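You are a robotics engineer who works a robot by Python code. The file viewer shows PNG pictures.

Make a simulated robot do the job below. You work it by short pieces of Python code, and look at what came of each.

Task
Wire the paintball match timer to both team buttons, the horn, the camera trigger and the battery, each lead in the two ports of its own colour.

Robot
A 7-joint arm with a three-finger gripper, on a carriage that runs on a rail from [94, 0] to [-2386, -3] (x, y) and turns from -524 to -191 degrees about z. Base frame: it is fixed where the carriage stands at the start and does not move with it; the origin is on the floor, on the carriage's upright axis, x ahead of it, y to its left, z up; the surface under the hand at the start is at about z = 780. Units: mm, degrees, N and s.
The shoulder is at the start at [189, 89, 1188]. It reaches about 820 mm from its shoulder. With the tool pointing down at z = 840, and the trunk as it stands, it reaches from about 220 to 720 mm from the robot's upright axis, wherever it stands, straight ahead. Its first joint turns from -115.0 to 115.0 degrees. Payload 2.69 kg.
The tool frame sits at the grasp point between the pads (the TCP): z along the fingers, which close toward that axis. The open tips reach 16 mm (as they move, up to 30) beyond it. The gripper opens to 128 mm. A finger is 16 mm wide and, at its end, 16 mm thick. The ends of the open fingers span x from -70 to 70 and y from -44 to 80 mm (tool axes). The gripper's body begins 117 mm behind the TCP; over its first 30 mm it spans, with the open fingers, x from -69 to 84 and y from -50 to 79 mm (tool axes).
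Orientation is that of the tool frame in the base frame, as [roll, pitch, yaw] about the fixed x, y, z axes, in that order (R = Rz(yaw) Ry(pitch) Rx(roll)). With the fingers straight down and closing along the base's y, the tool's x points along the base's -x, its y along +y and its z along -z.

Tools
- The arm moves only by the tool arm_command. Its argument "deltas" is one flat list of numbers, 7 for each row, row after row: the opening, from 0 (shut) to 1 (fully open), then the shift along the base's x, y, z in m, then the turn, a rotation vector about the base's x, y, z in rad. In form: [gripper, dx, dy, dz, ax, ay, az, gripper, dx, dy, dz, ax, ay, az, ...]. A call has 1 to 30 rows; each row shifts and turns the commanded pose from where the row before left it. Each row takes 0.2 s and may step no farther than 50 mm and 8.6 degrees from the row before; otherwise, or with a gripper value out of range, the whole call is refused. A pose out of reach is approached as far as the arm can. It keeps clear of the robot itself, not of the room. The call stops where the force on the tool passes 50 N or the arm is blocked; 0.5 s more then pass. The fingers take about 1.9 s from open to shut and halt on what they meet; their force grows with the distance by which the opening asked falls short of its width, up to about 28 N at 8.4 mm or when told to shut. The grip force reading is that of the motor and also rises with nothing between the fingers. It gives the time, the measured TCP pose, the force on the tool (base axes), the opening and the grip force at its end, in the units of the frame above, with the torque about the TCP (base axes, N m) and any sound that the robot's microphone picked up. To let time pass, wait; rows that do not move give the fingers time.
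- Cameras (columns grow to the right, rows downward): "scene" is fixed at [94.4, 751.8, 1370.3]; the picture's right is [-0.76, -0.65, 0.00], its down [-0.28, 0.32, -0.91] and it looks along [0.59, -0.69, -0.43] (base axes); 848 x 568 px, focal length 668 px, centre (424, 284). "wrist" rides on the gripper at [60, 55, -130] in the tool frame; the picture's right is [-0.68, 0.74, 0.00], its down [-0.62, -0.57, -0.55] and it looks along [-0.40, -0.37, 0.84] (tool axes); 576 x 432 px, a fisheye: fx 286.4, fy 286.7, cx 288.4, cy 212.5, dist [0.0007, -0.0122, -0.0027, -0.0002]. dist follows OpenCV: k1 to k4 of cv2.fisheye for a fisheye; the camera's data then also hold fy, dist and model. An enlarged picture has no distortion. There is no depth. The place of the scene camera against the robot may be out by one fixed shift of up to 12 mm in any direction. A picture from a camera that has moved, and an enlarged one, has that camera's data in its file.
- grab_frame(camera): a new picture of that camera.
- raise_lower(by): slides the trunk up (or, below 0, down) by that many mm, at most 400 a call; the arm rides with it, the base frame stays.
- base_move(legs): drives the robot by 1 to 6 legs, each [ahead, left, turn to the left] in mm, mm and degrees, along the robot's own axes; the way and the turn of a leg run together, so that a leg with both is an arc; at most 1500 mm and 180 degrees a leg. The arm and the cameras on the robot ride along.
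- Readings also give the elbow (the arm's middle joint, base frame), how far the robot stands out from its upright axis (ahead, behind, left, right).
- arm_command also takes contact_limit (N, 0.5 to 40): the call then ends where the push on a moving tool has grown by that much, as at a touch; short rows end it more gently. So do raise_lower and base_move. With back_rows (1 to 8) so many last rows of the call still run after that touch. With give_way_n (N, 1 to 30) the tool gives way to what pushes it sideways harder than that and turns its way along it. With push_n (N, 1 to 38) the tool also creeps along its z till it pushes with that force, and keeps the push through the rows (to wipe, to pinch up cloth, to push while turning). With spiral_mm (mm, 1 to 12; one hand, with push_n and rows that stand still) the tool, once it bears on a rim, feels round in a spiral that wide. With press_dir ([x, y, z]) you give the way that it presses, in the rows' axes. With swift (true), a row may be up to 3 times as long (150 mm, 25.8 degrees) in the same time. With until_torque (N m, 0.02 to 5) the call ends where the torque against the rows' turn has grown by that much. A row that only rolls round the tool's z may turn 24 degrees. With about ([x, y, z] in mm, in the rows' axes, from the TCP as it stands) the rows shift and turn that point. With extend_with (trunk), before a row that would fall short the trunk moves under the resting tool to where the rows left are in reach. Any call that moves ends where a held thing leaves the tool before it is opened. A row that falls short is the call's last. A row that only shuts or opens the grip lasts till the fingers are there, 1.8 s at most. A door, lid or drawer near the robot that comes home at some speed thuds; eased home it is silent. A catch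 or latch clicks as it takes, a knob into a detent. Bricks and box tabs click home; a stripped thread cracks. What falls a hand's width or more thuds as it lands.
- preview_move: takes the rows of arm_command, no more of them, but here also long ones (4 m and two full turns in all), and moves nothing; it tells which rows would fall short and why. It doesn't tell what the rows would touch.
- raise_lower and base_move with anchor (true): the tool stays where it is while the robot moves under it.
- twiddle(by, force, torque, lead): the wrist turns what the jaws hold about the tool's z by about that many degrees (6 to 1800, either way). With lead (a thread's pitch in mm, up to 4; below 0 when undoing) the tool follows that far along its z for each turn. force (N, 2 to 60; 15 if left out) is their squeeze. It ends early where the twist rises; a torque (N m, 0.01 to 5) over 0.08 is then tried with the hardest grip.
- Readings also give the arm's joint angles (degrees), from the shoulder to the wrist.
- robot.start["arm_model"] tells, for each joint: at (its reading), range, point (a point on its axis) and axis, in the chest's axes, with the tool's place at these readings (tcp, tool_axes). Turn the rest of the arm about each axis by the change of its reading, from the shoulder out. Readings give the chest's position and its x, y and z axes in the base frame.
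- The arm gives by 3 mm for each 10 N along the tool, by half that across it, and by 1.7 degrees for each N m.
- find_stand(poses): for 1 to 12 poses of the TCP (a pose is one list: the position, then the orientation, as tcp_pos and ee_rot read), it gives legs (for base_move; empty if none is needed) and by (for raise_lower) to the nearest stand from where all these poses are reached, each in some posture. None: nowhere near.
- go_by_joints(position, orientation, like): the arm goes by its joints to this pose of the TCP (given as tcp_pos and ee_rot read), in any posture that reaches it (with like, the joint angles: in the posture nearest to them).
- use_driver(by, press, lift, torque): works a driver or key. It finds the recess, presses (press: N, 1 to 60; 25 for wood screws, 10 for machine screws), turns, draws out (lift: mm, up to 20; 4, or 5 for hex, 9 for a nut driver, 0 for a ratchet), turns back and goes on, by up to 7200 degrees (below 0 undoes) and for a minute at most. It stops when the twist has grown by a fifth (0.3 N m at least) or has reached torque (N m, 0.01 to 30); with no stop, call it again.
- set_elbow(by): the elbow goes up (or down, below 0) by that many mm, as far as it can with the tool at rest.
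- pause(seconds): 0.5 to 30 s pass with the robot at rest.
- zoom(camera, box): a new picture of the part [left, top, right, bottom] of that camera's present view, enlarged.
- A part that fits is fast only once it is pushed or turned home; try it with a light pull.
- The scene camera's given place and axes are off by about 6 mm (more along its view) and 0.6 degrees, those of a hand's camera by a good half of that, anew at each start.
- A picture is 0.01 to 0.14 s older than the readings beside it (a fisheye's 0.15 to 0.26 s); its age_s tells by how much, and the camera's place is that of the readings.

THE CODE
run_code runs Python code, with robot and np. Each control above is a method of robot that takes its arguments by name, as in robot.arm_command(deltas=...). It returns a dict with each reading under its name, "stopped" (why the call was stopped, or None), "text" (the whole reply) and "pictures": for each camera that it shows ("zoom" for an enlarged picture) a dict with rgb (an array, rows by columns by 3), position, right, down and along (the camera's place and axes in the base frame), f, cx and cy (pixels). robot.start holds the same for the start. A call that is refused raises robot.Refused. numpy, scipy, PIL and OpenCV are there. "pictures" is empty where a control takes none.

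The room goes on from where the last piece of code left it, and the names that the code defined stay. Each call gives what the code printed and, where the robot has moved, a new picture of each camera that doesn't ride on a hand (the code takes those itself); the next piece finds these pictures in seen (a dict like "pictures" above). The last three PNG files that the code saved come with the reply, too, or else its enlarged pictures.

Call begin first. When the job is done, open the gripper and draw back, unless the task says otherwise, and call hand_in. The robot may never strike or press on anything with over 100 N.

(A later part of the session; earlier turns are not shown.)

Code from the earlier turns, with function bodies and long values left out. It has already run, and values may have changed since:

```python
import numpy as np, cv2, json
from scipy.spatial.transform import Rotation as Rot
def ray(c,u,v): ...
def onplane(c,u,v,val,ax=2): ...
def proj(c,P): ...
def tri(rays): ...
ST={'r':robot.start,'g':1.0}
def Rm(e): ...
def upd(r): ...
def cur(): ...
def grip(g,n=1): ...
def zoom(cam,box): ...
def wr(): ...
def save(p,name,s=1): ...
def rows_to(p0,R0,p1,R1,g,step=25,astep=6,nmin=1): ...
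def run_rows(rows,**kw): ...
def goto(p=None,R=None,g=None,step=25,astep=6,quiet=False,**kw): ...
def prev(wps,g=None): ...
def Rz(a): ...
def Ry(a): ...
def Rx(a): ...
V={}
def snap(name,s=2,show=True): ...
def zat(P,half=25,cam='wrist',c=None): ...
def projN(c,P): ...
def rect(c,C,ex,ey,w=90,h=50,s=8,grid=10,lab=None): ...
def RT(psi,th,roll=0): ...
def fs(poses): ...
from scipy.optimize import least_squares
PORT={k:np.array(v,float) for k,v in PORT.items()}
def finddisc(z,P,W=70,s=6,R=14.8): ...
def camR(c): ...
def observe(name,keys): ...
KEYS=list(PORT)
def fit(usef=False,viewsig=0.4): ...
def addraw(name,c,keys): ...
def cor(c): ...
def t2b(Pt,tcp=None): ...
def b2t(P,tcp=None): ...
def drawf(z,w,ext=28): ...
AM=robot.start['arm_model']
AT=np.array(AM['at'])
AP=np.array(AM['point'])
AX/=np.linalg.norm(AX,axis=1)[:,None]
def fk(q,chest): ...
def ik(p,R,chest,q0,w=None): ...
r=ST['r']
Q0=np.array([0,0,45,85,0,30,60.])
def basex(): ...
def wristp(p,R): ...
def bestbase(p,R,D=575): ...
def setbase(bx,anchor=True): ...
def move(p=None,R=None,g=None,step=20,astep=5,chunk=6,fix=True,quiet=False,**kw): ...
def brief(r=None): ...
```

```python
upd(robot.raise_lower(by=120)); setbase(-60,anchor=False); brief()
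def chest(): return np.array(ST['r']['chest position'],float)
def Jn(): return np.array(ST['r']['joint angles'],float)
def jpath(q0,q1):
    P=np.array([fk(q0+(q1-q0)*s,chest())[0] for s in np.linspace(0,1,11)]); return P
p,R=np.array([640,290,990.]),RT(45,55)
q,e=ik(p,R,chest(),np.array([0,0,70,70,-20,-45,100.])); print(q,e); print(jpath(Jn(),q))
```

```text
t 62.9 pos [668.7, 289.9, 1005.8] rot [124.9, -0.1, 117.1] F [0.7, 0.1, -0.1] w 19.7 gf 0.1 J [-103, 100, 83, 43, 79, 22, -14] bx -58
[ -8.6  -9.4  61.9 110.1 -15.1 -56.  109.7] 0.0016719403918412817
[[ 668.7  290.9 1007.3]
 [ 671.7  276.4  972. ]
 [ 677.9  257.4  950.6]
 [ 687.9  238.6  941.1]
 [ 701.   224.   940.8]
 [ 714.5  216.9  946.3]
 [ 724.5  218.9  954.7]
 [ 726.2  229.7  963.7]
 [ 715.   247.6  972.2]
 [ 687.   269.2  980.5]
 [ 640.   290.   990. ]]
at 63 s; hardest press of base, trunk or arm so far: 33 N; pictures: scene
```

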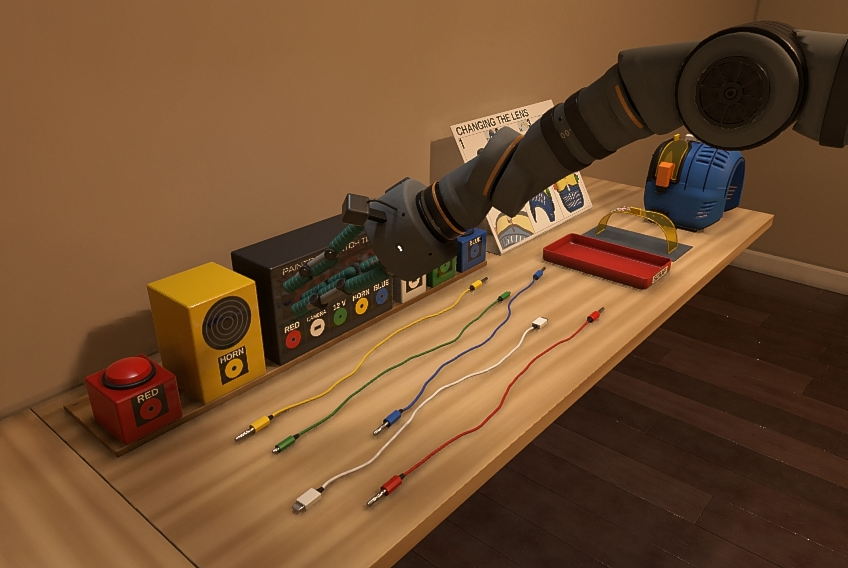

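```python
def gj(p,R,q):
    r=upd(robot.go_by_joints(position=[float(a) for a in p],orientation=[float(a) for a in R.as_euler('xyz',degrees=True)],like=[float(a) for a in q])); brief(); return r
gj(p,R,q)
move([660,280,990],RT(90,55),fix=False)
setbase(30,anchor=False)
upd(robot.raise_lower(by=-120)); brief()
```

```text
t 66.7 pos [639.2, 290.0, 989.6] rot [125.0, 0.0, 134.9] F [-0.1, -0.1, -0.2] w 19.7 gf 0.0 J [-12, -5, 62, 110, -16, -56, 110] bx -60
t 69.7 pos [659.6, 280.4, 989.9] rot [125.2, 0.0, 178.0] F [-0.1, -0.2, -0.7] w 19.7 gf 0.2 J [-4, -1, 87, 40, -95, -77, 173] bx -59
t 73.2 pos [749.0, 279.2, 871.6] rot [125.1, 0.0, 177.9] F [-0.5, 0.2, 0.2] w 19.7 gf 0.1 J [-4, -1, 87, 40, -95, -76, 173] bx 30
at 73 s; hardest press of base, trunk or arm so far: 33 N; pictures: scene
```

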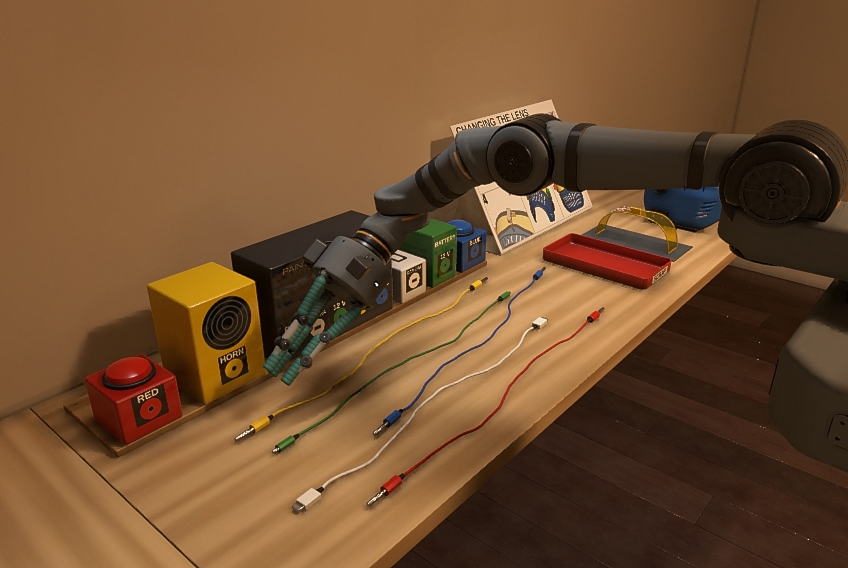

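```python
setbase(90); brief()
grip(0.19,2)
move([725,380,850],RT(90,55))
c=snap('y1')
def touch(d,lim=3,step=1.0):
    d=np.array(d,float); n=int(np.ceil(np.linalg.norm(d)/step)); rows=[[ST['g'],*(d/n/1000),0,0,0]]*n
    for i in range(0,n,30):
        r=upd(robot.arm_command(deltas=[float(x) for row in rows[i:i+30] for x in row],contact_limit=lim))
        if r['stopped']: break
    return r
```

```text
t 75.4 pos [748.8, 280.3, 870.9] rot [125.2, -0.1, 177.8] F [0.4, 0.1, 0.1] w 19.7 gf 0.1 J [-4, -2, 73, 76, -86, -67, 146] bx 91
t 80.2 pos [724.7, 379.1, 850.6] rot [124.9, 0.2, -179.9] F [0.07, -0.19, 0.05] w 24.3 gf 0.2 J [-11, -6, 77, 72, -80, -61, 144] bx 90
at 80 s; hardest press of base, trunk or arm so far: 33 N; pictures: scene, y1.png
```

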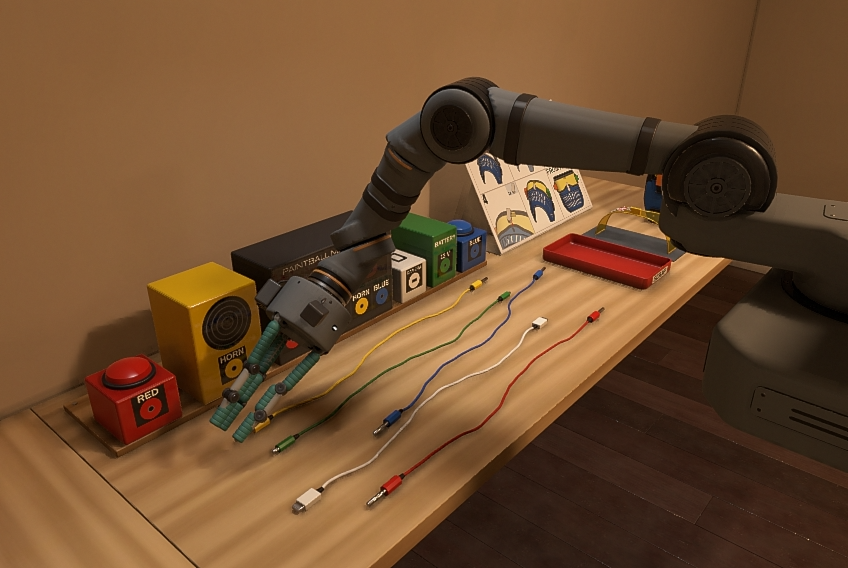

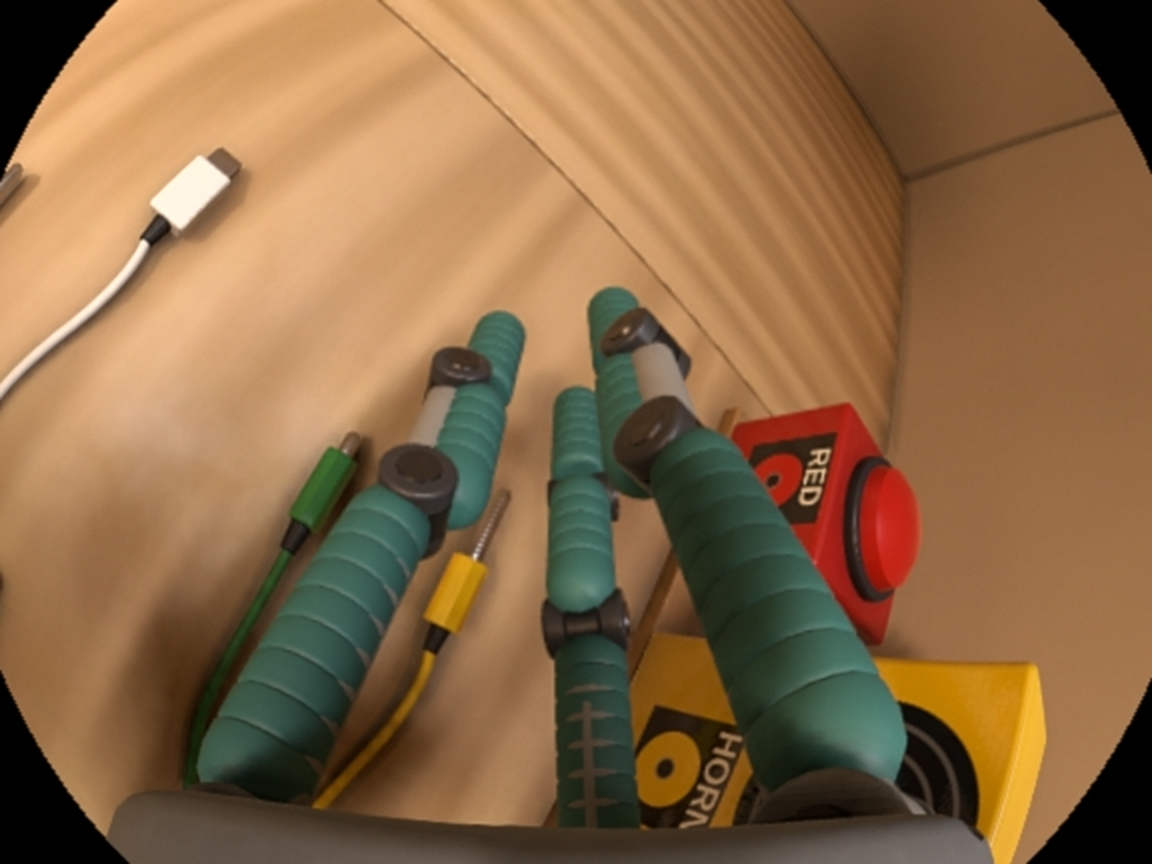

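```python
c1,c2,c3=cor(V['v1']),cor(V['v2']),cor(V['y1'])
for k,a,b,d in [('yL',(643,455),(290,155),(456,593)),('gL',(654,362),(196,244),(323,489))]:
    print(k,tri([ray(c1,a[0]/2,a[1]/2),ray(c2,b[0]/2,b[1]/2),ray(c3,d[0]/2,d[1]/2)]))
move([735,400,822],RT(90,55))
r=touch([0,0,-25],2.5,0.8); brief()
upd(robot.pause(seconds=1)); brief()
for i in range(3):
    upd(robot.arm_command(deltas=[ST['g'],0,0,0.0005,0,0,0])); upd(robot.pause(seconds=0.8)); brief()
save(zat(t2b([0,-10,28]),14,'scene'),'a.png')
```

```text
yL (array([753.2, 330.8, 792.4]), [0.4, 0.4, 0.79])
gL (array([696.2, 334.1, 788. ]), [0.82, 1.02, 1.16])
t 83.6 pos [735.0, 399.4, 822.3] rot [125.1, -0.1, 179.9] F [0.02, -0.05, 0.24] w 24.3 gf 0.0 J [-12, -6, 85, 60, -83, -61, 151] bx 90
t 87.7 pos [735.0, 398.5, 811.2] rot [125.1, -0.1, 179.9] F [-0.2, -0.8, 1.7] w 24.3 gf 0.2 J [-12, -5, 87, 57, -83, -61, 151] bx 90
   >> stopped in row 18: the force on the tool changed by as much as was asked; the commanded pose now lies on the row's line, as far along as the tool got
t 88.7 pos [735.0, 398.5, 811.2] rot [125.1, -0.1, 179.9] F [-0.04, 0.13, 0.68] w 24.3 gf 0.1 J [-12, -5, 87, 57, -83, -61, 151] bx 90
t 89.7 pos [735.0, 398.5, 811.2] rot [125.1, -0.1, 179.9] F [0.11, 0.15, 0.27] w 24.3 gf 0.1 J [-12, -5, 87, 57, -83, -61, 151] bx 90
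t 90.8 pos [735.0, 398.5, 811.2] rot [125.1, -0.1, 179.9] F [-0.18, 0.13, 0.42] w 24.3 gf 0.0 J [-12, -5, 87, 57, -83, -61, 151] bx 90
t 92.0 pos [734.7, 398.8, 812.4] rot [125.1, -0.1, 179.9] F [0.16, -0.12, -0.13] w 24.3 gf 0.0 J [-12, -5, 87, 58, -83, -61, 151] bx 90
at 92 s; hardest press of base, trunk or arm so far: 33 N; pictures: scene, a.png
```

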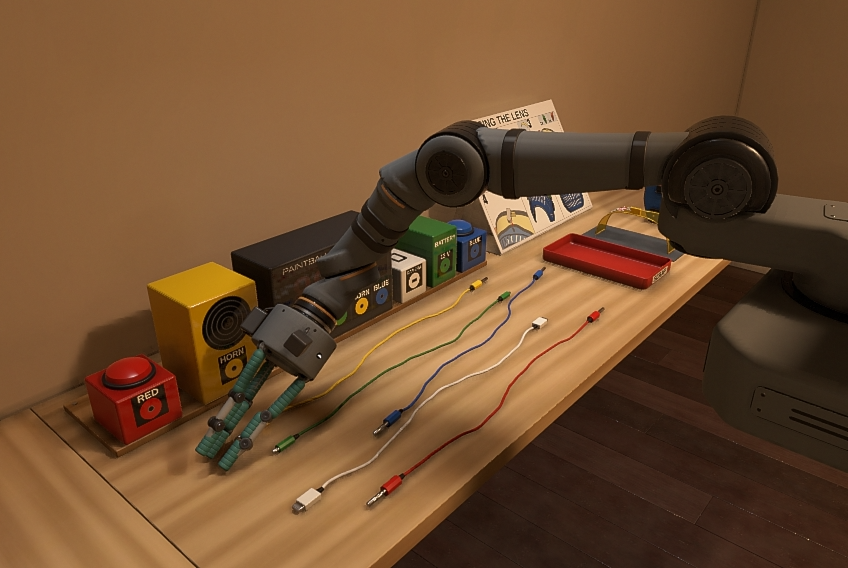

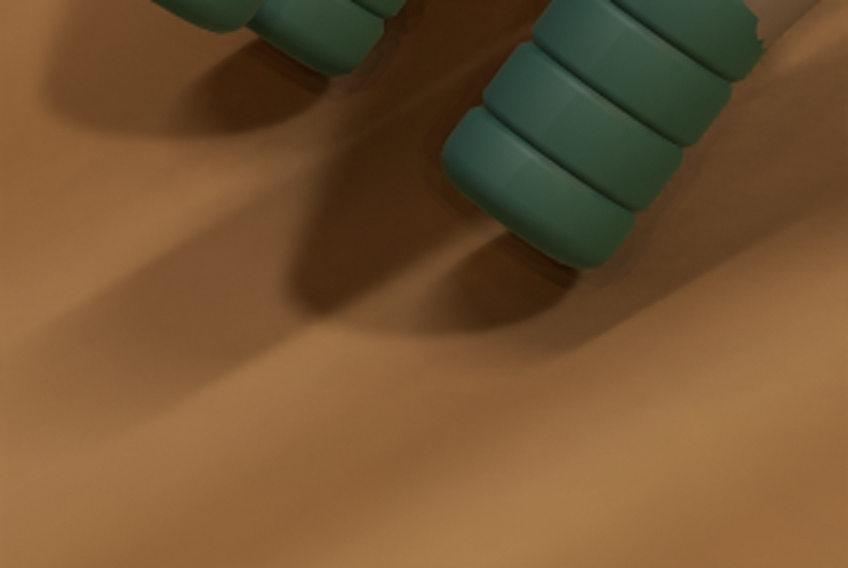

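```python
move([735,395,860],RT(90,55),g=0.6)
sheet=[observe('e0',['red','horn','Tr'])]
FZ=[]
for g in (0.6,0.35,0.19):
    grip(g,3); wd=ST['r']['gripper_width']; z=zoom('wrist',[190,110,380,300]); z['tcp']=cur(); z['w']=wd; FZ.append(z)
move([740,290,870],RT(90,55))
sheet.append(observe('e1',['red','horn','Tr']))
move([740,200,870],RT(90,55))
sheet.append(observe('e2',['red','horn','Tr','Tw','Tg']))
save(np.vstack(sheet),'a.png')
x=fit(False,0.6)
save(np.hstack([drawf(z,z['w']) for z in FZ]),'b.png')
```

```text
t 95.7 pos [733.9, 395.5, 859.8] rot [124.9, 0.1, -179.8] F [-0.34, 0.39, 0.25] w 77.1 gf 0.1 J [-11, -6, 78, 67, -83, -62, 150] bx 90
e0 red [841.8 440.5 825.1] 1.0 15.56
t 102.9 pos [739.5, 290.3, 870.0] rot [125.2, 0.0, -179.9] F [-0.04, -0.17, -0.19] w 24.0 gf 0.1 J [-3, -4, 73, 76, -87, -67, 146] bx 90
e1 red [841.8 443.8 825. ] 1.0 15.55
t 106.8 pos [741.5, 201.2, 870.2] rot [124.9, -0.4, -180.0] F [-0.09, 0.27, -0.14] w 24.0 gf 0.1 J [3, -1, 73, 76, -92, -73, 146] bx 90
e2 red [841.8 447.6 825.1] 1.0 15.59
e2 horn [841.7 313.3 825.7] 1.0 15.53
rot [-0.14  0.23 -0.06] t [2.61 4.04 0.92] f 7.06681720033991e-20 sd [0.08 0.05 0.06 0.46 0.52 0.65 2.   0.59 0.55 0.69] rms 0.07509567771326373
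red [842.52 435.84 830.3 ]
horn [842.44 305.94 830.33]
Tr [842.59 195.99 830.22]
Tw [842.67 146.   830.24]
Tg [842.77  96.05 830.26]
Ty [842.79  46.02 830.34]
Tb [842.99  -4.16 830.17]
cam [843.04 -91.17 830.18]
bat [ 842.83 -182.01  830.52]
blue [ 842.5  -278.54  830.8 ]
W0 [ 0.73 -0.52  0.6 ]
c0 [-0.26  0.11 -0.07]
c1 [ 0.58 -1.05  0.94]
c2 [-0.56  0.48 -0.52]
d0 [-0.27  0.03 -0.44]
d1 [-1.4   0.02  0.43]
d2 [ 0.54  0.61 -0.15]
d3 [ 0.31  0.71 -0.73]
d4 [ 1.09 -0.11  0.2 ]
e0 [-0.27  0.3  -0.06]
e1 [-0.46  0.05 -0.34]
e2 [-0.26 -0.29 -0.98]
v1 [0.12 0.1  0.39]
v2 [ 0.09 -1.18  0.91]
at 107 s; hardest press of base, trunk or arm so far: 33 N; pictures: scene, a.png, b.png
```

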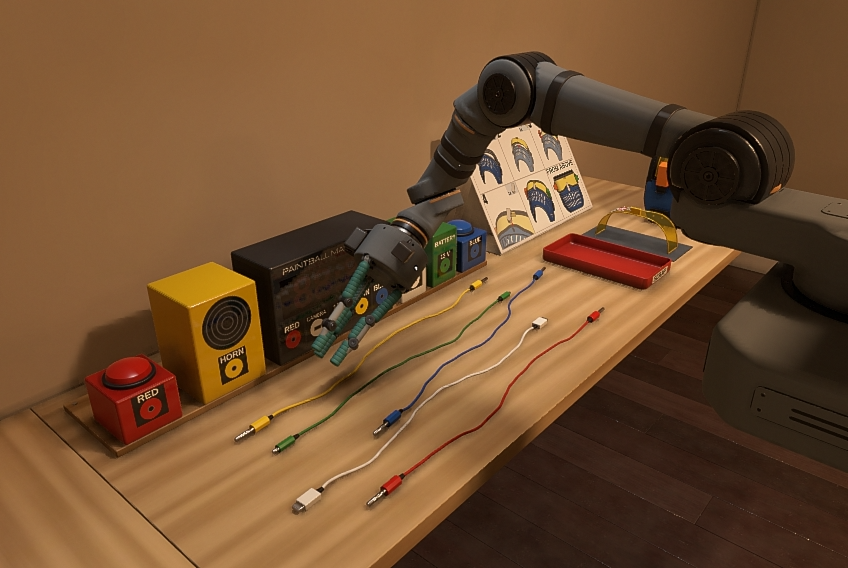

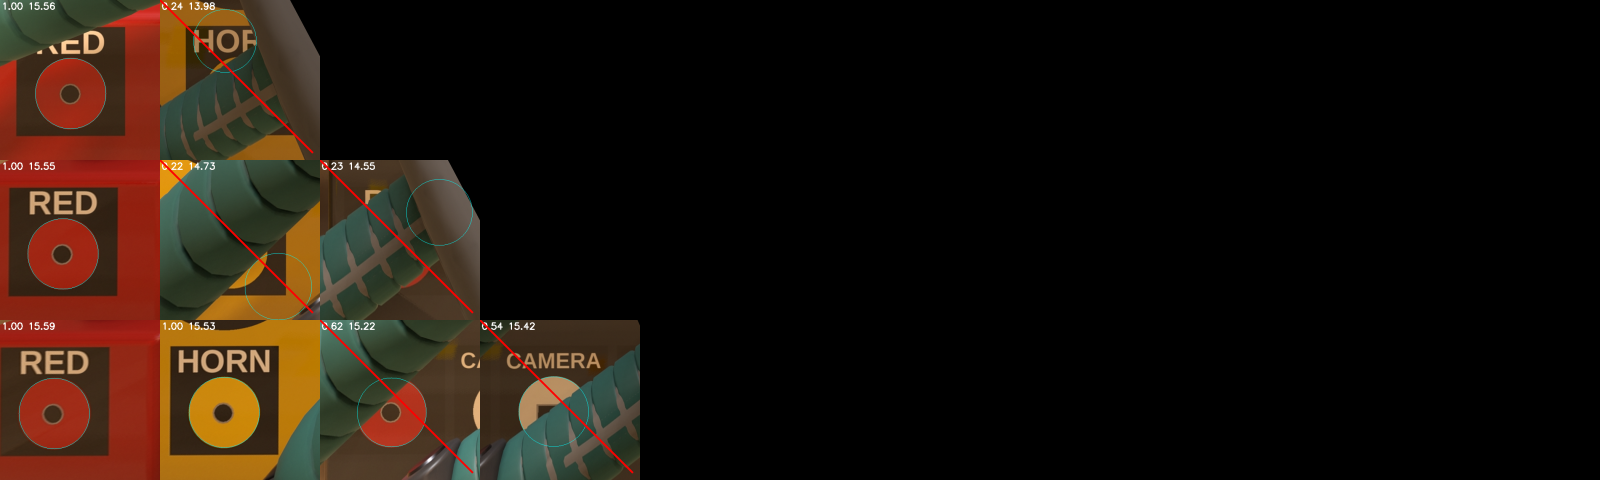

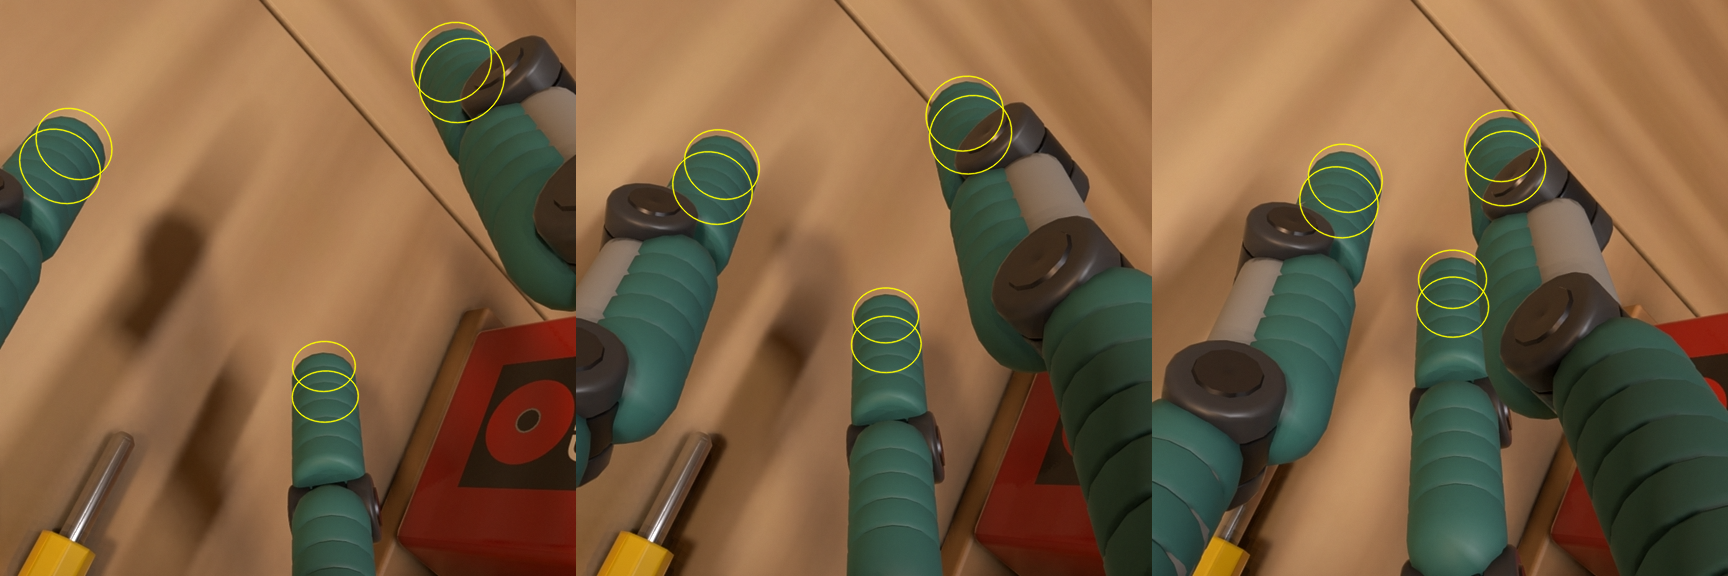

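```python
CAL=dict(r=x[:3].copy(),t=x[3:6].copy())
for k,P in zip(KEYS,x[7:37].reshape(10,3)): PORT[k]=P.copy()
Ms=[]
with np.printoptions(precision=2):
  for k,c in list(V.items())+[('fz',z) for z in FZ]:
    if k.startswith('v1') and len(k)>2: continue
    M=c['tcp'][1].inv().as_matrix()@camR(c); Ms.append(M)
    print(k,b2t(c['position'],c['tcp']),np.degrees((Rot.from_matrix(Ms[0]).inv()*Rot.from_matrix(M)).as_rotvec()))
save(np.hstack([drawf(z,z['w']) for z in FZ]),'b.png')
```

```text
v1 [  59.02   55.83 -129.79] [0. 0. 0.]
v2 [  60.34   54.78 -131.07] [ 0.19 -0.08 -0.08]
c0 [  59.96   55.74 -130.19] [0.11 0.14 0.19]
c1 [  60.66   54.74 -130.33] [ 0.03 -0.03  0.06]
c2 [  59.19   54.67 -127.91] [0.08 0.2  0.03]
d0 [  60.62   56.59 -129.47] [-0.1   0.11  0.1 ]
d1 [  58.72   55.16 -129.04] [-0.02  0.01  0.13]
d2 [  60.49   55.46 -129.83] [-0.05 -0.12 -0.02]
d3 [  59.69   54.99 -130.15] [-0.09  0.12  0.15]
d4 [  58.45   54.23 -131.18] [0.09 0.02 0.09]
y1 [  59.41   56.19 -128.33] [0.02 0.08 0.18]
e0 [  60.15   55.53 -131.02] [-0.06 -0.02  0.08]
e1 [  59.03   55.97 -130.4 ] [ 0.08 -0.09  0.14]
e2 [  60.14   55.98 -129.28] [ 0.16 -0.02 -0.01]
fz [  60.05   55.53 -131.02] [-0.07 -0.03  0.09]
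fz [  59.54   55.32 -129.79] [-0.11  0.01  0.05]
fz [  59.54   55.32 -129.79] [-0.11  0.    0.04]
at 107 s; hardest press of base, trunk or arm so far: 33 N; pictures: b.png
```

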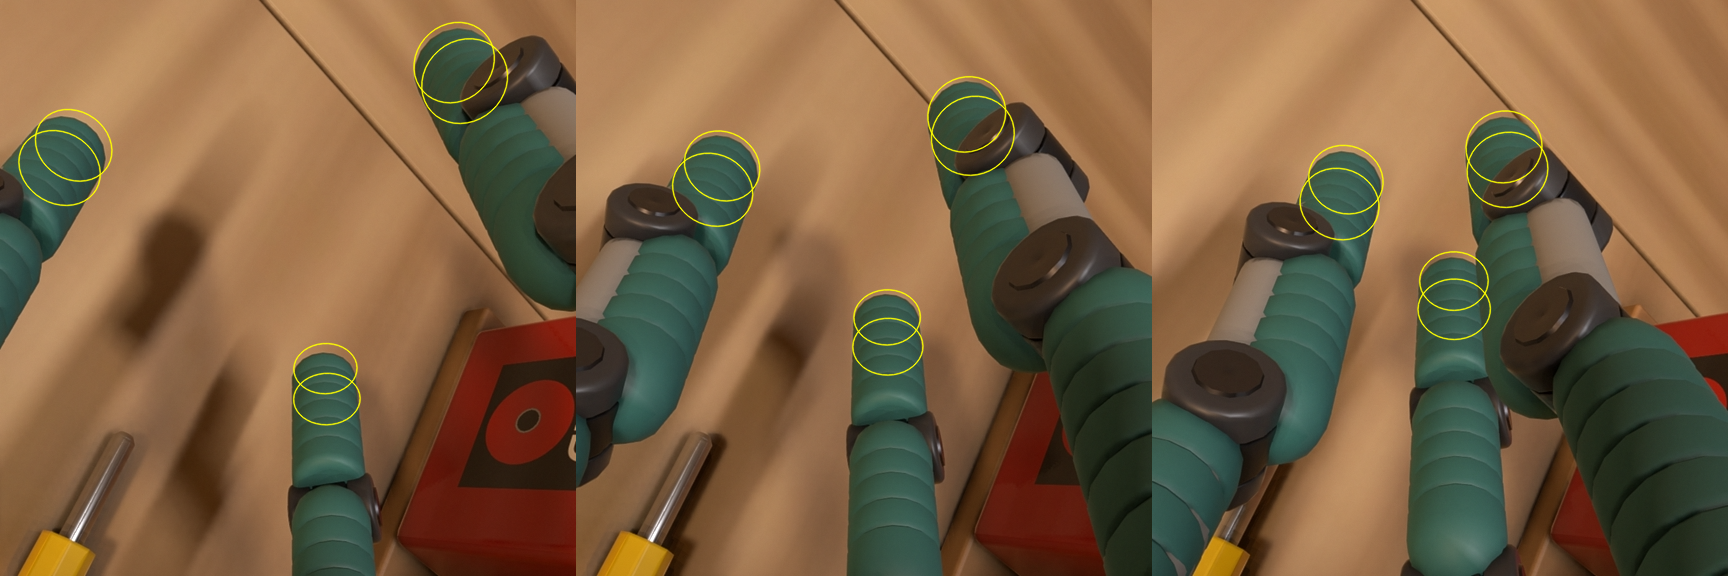

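```python
M0=Rot.from_matrix(np.array(Ms)).mean().as_matrix(); C0=np.array([60,55,-130.])
def camT(z):
    c=dict(z); c['position']=C0+M0@CAL['t']; c['right'],c['down'],c['along']=(M0@Rot.from_rotvec(np.radians(CAL['r'])).as_matrix()).T; return c
def pose_of(z):
    p,R=z['tcp']; R2=Rot.from_matrix(camR(z)@M0.T); Rm_=Rot.concatenate([R,R2]).mean()
    return (p+np.array(z['position'])-Rm_.apply(C0))/2,Rm_
def cor(z):
    p,R=pose_of(z); c=camT(z); c['position']=p+R.apply(c['position'])
    for k in ('right','down','along'): c[k]=R.apply(c[k])
    return c
def circ(c,im,C,e1,e2,r,col):
    a=np.linspace(0,2*np.pi,48); P=np.array(C)+r*np.cos(a)[:,None]*np.array(e1)+r*np.sin(a)[:,None]*np.array(e2)
    u,v=projN(c,P); cv2.polylines(im,[np.int32(np.c_[u,v]*16)],False,col,1,cv2.LINE_AA,4)
def drawf(z,w,ext=28):
    c=camT(z); im=z['rgb'].copy(); r=w/2+8
    for az in (90,-30,210):
        circ(c,im,[r*np.cos(np.radians(az)),r*np.sin(np.radians(az)),ext],[1,0,0],[0,1,0],8,(255,255,0))
    return im
save(np.hstack([drawf(z,z['w'],27) for z in FZ]),'b.png')
ZT=781.0
def look(P,psi,h=6.5,w=90,hh=44,s=9,half=None,lab=None):
    c=wr(); c['tcp']=cur(); P=np.array([P[0],P[1],ZT+h]); d=np.linalg.norm(P-c['position'])
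    z=zat(P,half or max(30,286*w*0.55/d),c=cor(c)); ex=Rz(psi).apply([1,0,0]); ey=Rz(psi).apply([0,-1,0])
    return rect(cor(z),P,ex,ey,w,hh,s,lab=lab),z
move([752,330,860],RT(90,55),g=0.5,fix=False); upd(robot.pause(seconds=0.6)); brief()
im,z=look([753,331],90); im2=rect(cor(V['v1yL']),[753,331,ZT+6.5],[0,1,0],[1,0,0],90,44,9)
save(np.hstack([im,im2]),'a.png')
```

```text
t 109.0 pos [748.7, 329.3, 858.8] rot [124.8, 0.3, -179.7] F [0.0, -0.1, -0.1] w 63.9 gf 0.1 J [-6, -6, 78, 67, -86, -66, 151] bx 90
t 109.6 pos [749.0, 328.8, 858.9] rot [124.8, 0.3, -179.9] F [0.15, -0.01, 0.11] w 63.9 gf 0.0 J [-6, -6, 78, 67, -86, -66, 151] bx 90
at 110 s; hardest press of base, trunk or arm so far: 33 N; pictures: scene, b.png, a.png
```

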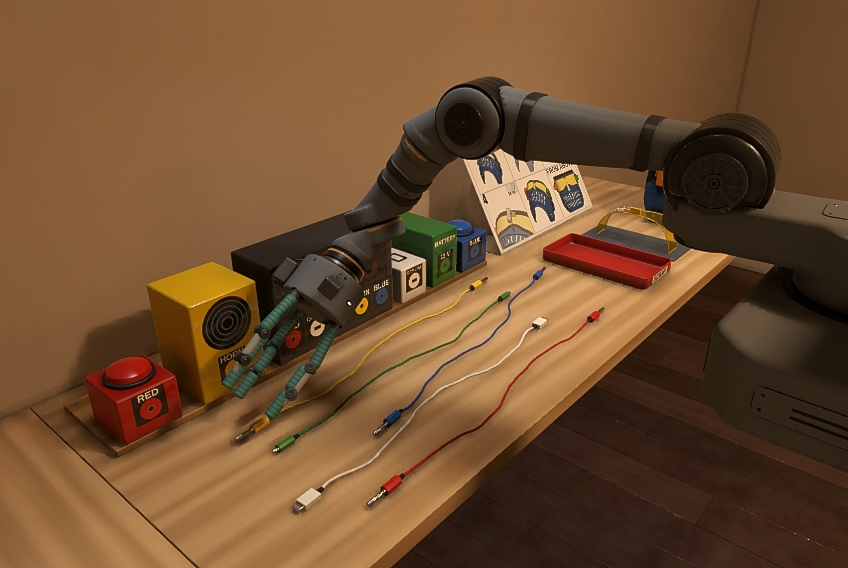

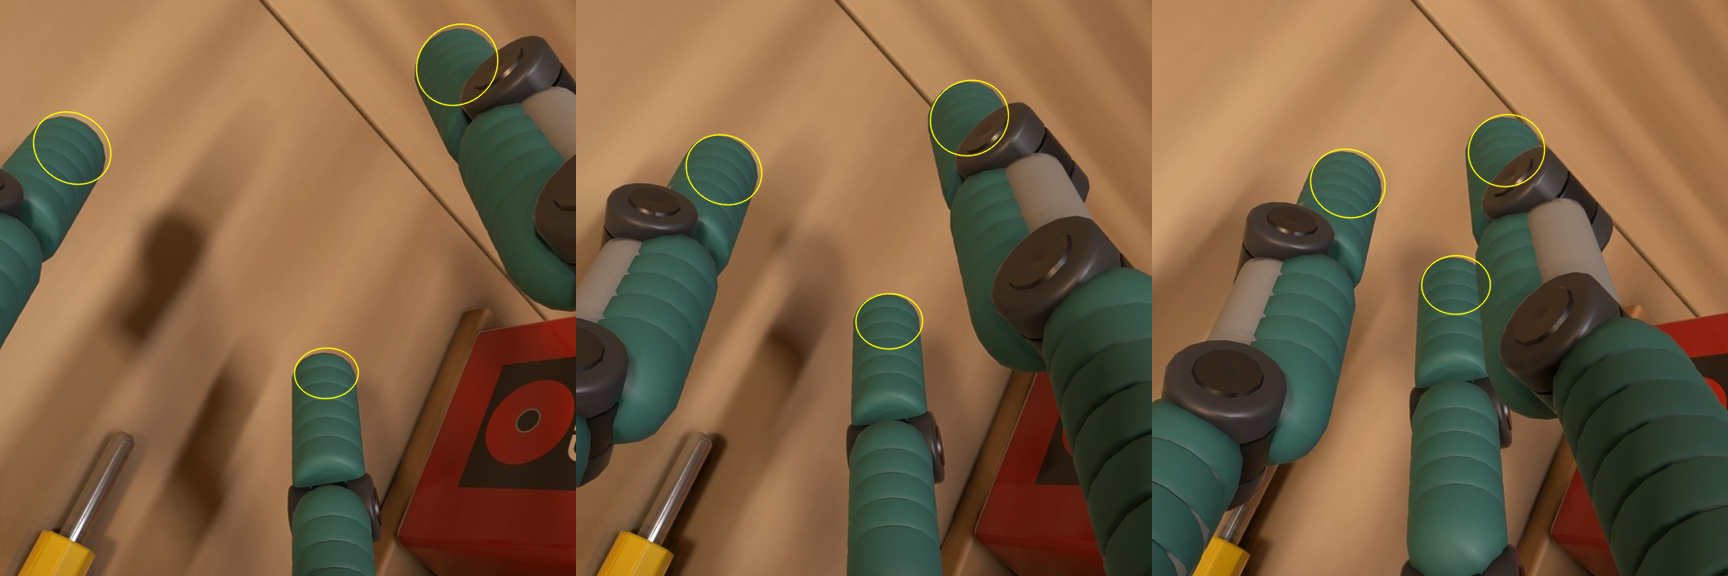

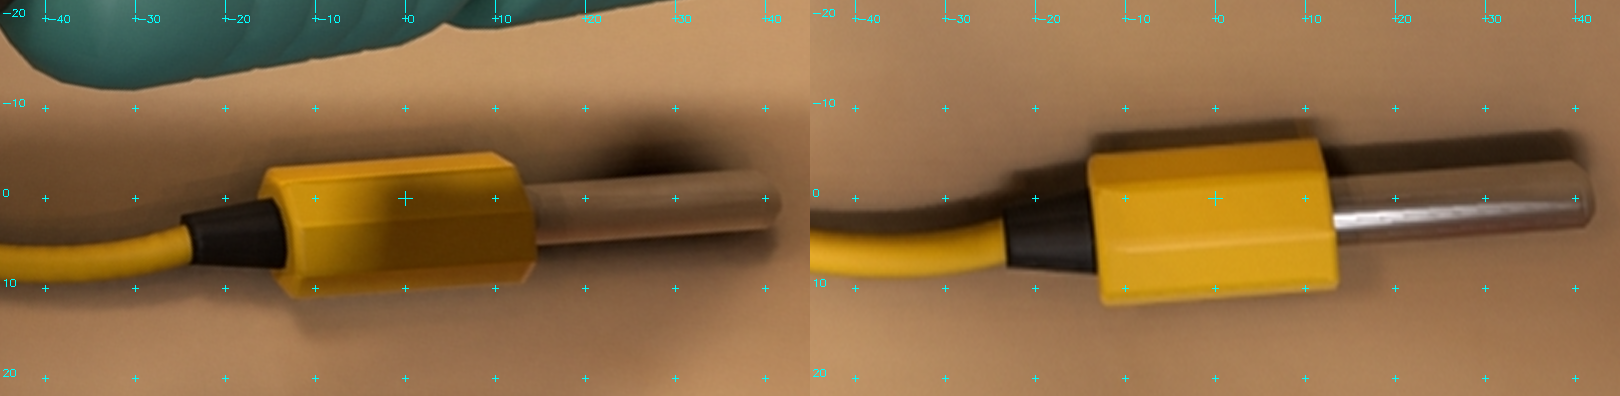

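```python
CAL['t'][0]=3.0
def est():
    c=wr(); c['tcp']=cur(); return pose_of(c)
def settle(p,R,tol=0.7,n=3):
    for it in range(n):
        upd(robot.pause(seconds=0.5)); p0,R0=est()
        e=np.linalg.norm(p-p0); ea=np.degrees((R*R0.inv()).magnitude())
        if e<tol and ea<0.35: return
        if e>15: brief(); raise RuntimeError('far off')
        run_rows(rows_to(p0,R0,p,R if ea>0.25 else R0,ST['g'],10,3))
    upd(robot.pause(seconds=0.5))
def go(p=None,R=None,g=None,tol=0.7,quiet=False,**kw):
    p0,R0=cur(); p=p0 if p is None else np.array(p,float); R=R0 if R is None else R
    move(p,R,g,fix=False,quiet=True,**kw); settle(p,R,tol)
    if not quiet: brief()
def graspTCP(C,psi,th,a=10,r=16.2):
    f=Rz(psi).apply([1,0,0]); t=np.radians(th); off=28*np.sin(t)-r/2*np.cos(t)
    return np.array([C[0],C[1],0])+f*(a-13-off)
def ztouch(th,w): 
    t=np.radians(th); return 780.4+28*np.cos(t)+((w/2+8)/2+8)*np.sin(t)
def handview(name=None,box=(225,115,345,235)):
    z=zoom('wrist',box); z['tcp']=cur()
    if name: V[name]=z
    return z
def sceneview(P,half=16):
    return zat(np.array(P)+SOFF,half,'scene')
SOFF=np.array([20,-10,0.])
th=55;psi=93.5;C=[755.3,330.3]
G=graspTCP(C,psi,th,10); print(G,ztouch(th,24.3))
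go(G+[0,0,828],RT(psi,th),g=0.2)
im,z=look(C,psi); z1=handview()
go(G+[0,0,815],RT(psi,th))
z2=handview(); im2,z=look(C,psi)
save(np.hstack([drawf(z1,25.6,27),drawf(z2,25.6,27)]),'a.png'); save(np.hstack([im,im2]),'b.png'); save(sceneview([*C,790]),'c.png')
```

```text
[756.6 309.    0. ] 811.2663134183528
t 113.0 pos [756.6, 308.8, 826.7] rot [124.9, 0.0, -176.3] F [0.15, 0.24, -0.1] w 26.2 gf 0.1 J [-4, -4, 87, 51, -92, -73, 158] bx 90
t 115.3 pos [755.9, 309.0, 814.3] rot [125.0, 0.1, -176.3] F [0.11, 0.07, -0.07] w 26.2 gf 0.0 J [-5, -4, 91, 47, -92, -73, 160] bx 90
at 115 s; hardest press of base, trunk or arm so far: 33 N; pictures: scene, a.png, b.png, c.png
```

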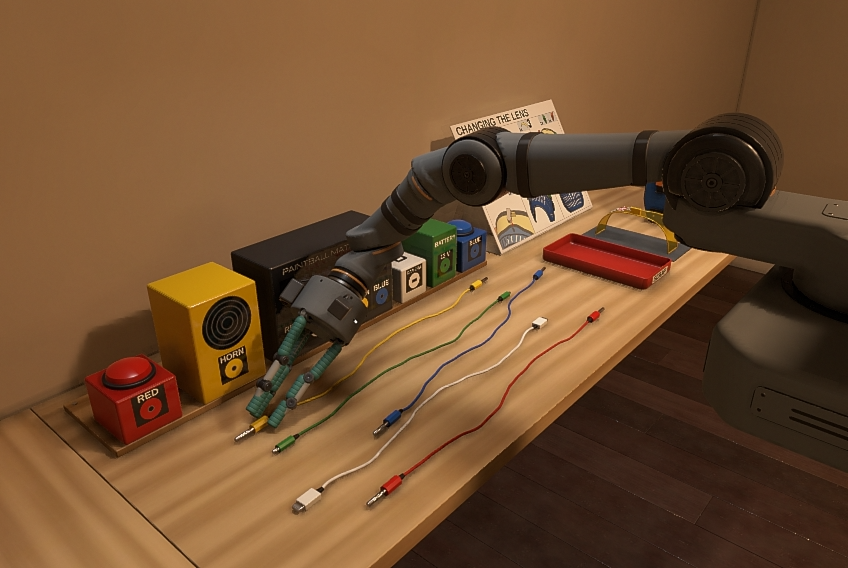

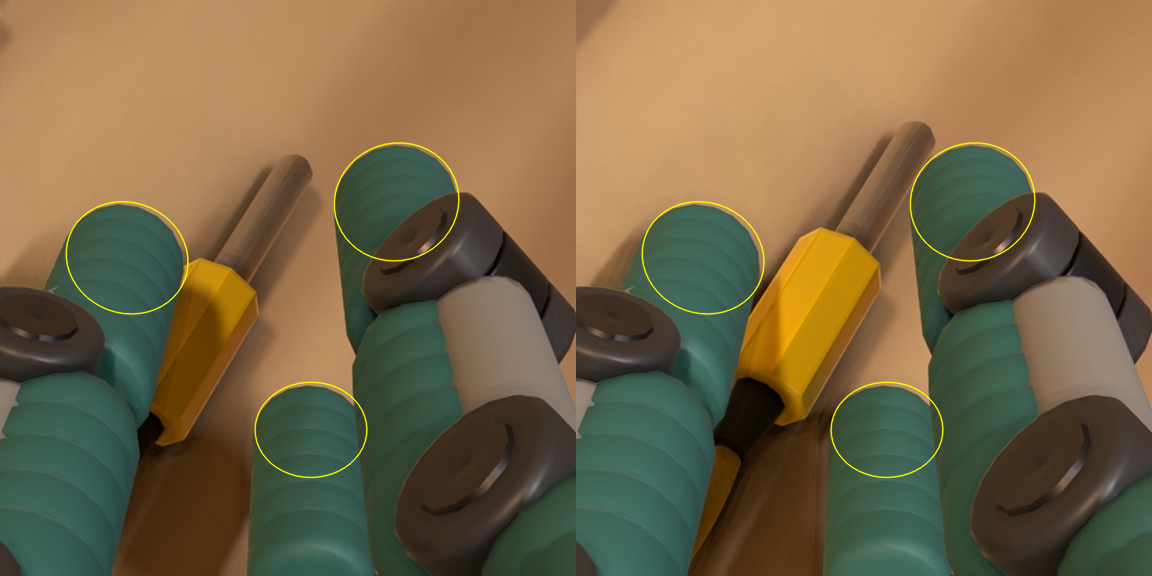

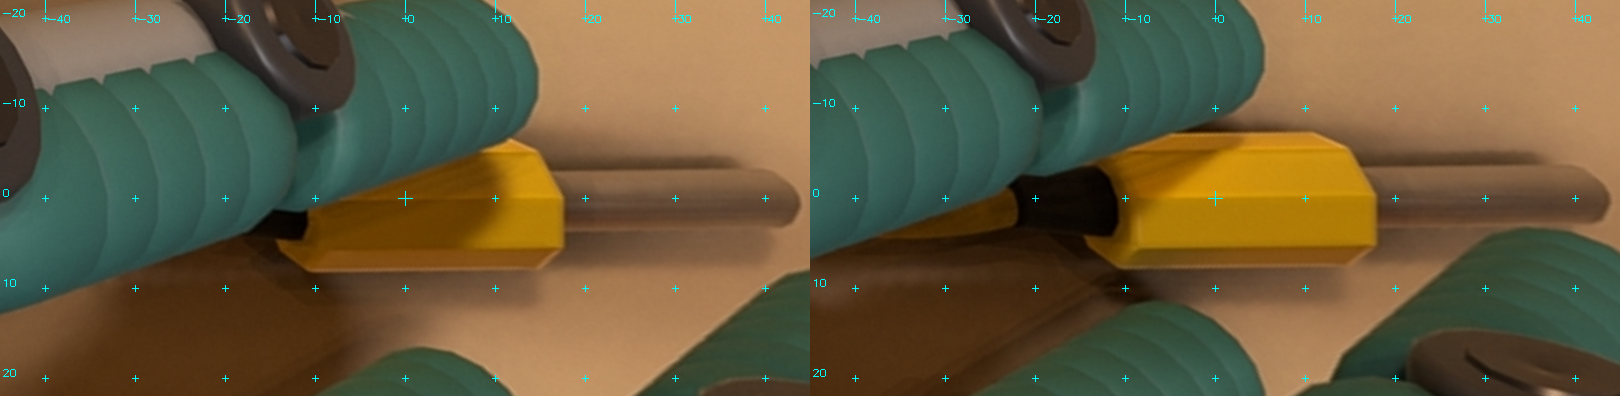

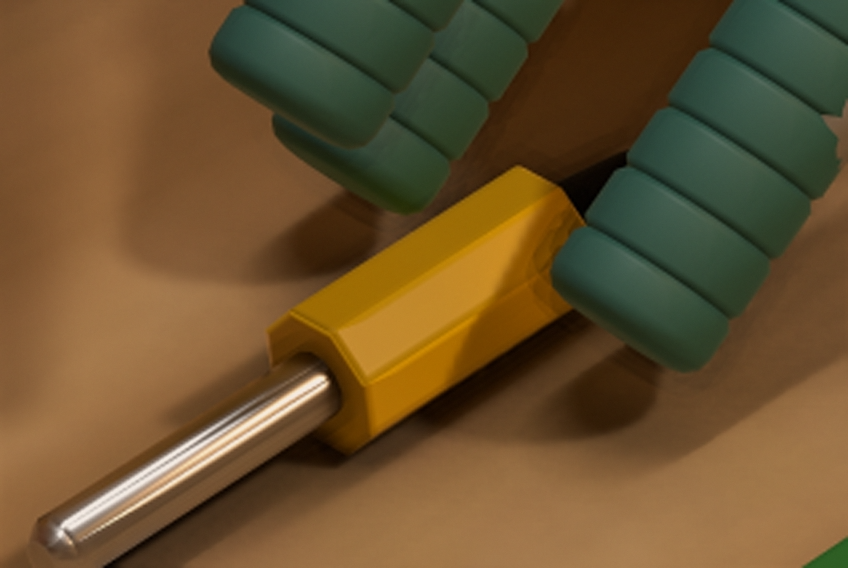

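```python
def shift(d,g=None,n=1,**kw):
    if g is not None: ST['g']=g
    d=np.array(d,float)/n/1000
    return upd(robot.arm_command(deltas=[float(x) for _ in range(n) for x in [ST['g'],*d,0,0,0]],**kw))
shift([0,1,0]); touch([0,0,-6],2.5,0.6); brief()
shift([0,0,-0.8],g=0.16,n=2); upd(robot.pause(seconds=0.6)); brief()
z0=handview()
grip(0.0,3); upd(robot.pause(seconds=0.6)); brief()
z1=handview(); s1=sceneview([*C,790],20)
shift([0,0,20],n=5); upd(robot.pause(seconds=0.8)); brief()
z2=handview('hy'); s2=sceneview([*C,810],20)
save(np.hstack([z0['rgb'],z1['rgb'],z2['rgb']]),'a.png'); save(np.hstack([s1['rgb'],s2['rgb']]),'b.png')
```

```text
t 118.2 pos [756.1, 308.0, 813.0] rot [124.9, 0.0, -176.3] F [-0.2, 0.1, 0.5] w 26.2 gf 0.0 J [-5, -4, 91, 47, -92, -73, 159] bx 90
   >> stopped in row 9: the force on the tool changed by as much as was asked; the commanded pose now lies on the row's line, as far along as the tool got
t 119.6 pos [756.3, 309.6, 811.1] rot [125.1, 0.0, -176.3] F [0.15, -0.01, 0.0] w 19.9 gf 0.1 J [-5, -4, 91, 47, -92, -73, 159] bx 90
t 125.9 pos [756.3, 309.6, 811.0] rot [125.1, 0.0, -176.3] F [0.19, -0.43, -0.09] w 15.6 gf 27.7 J [-5, -4, 91, 47, -92, -73, 159] bx 90
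t 128.6 pos [755.6, 309.6, 831.1] rot [125.1, 0.0, -176.3] F [-0.13, 0.01, 0.07] w 15.6 gf 27.3 J [-4, -4, 87, 52, -92, -73, 159] bx 90
at 129 s; hardest press of base, trunk or arm so far: 33 N; pictures: scene, a.png, b.png
```

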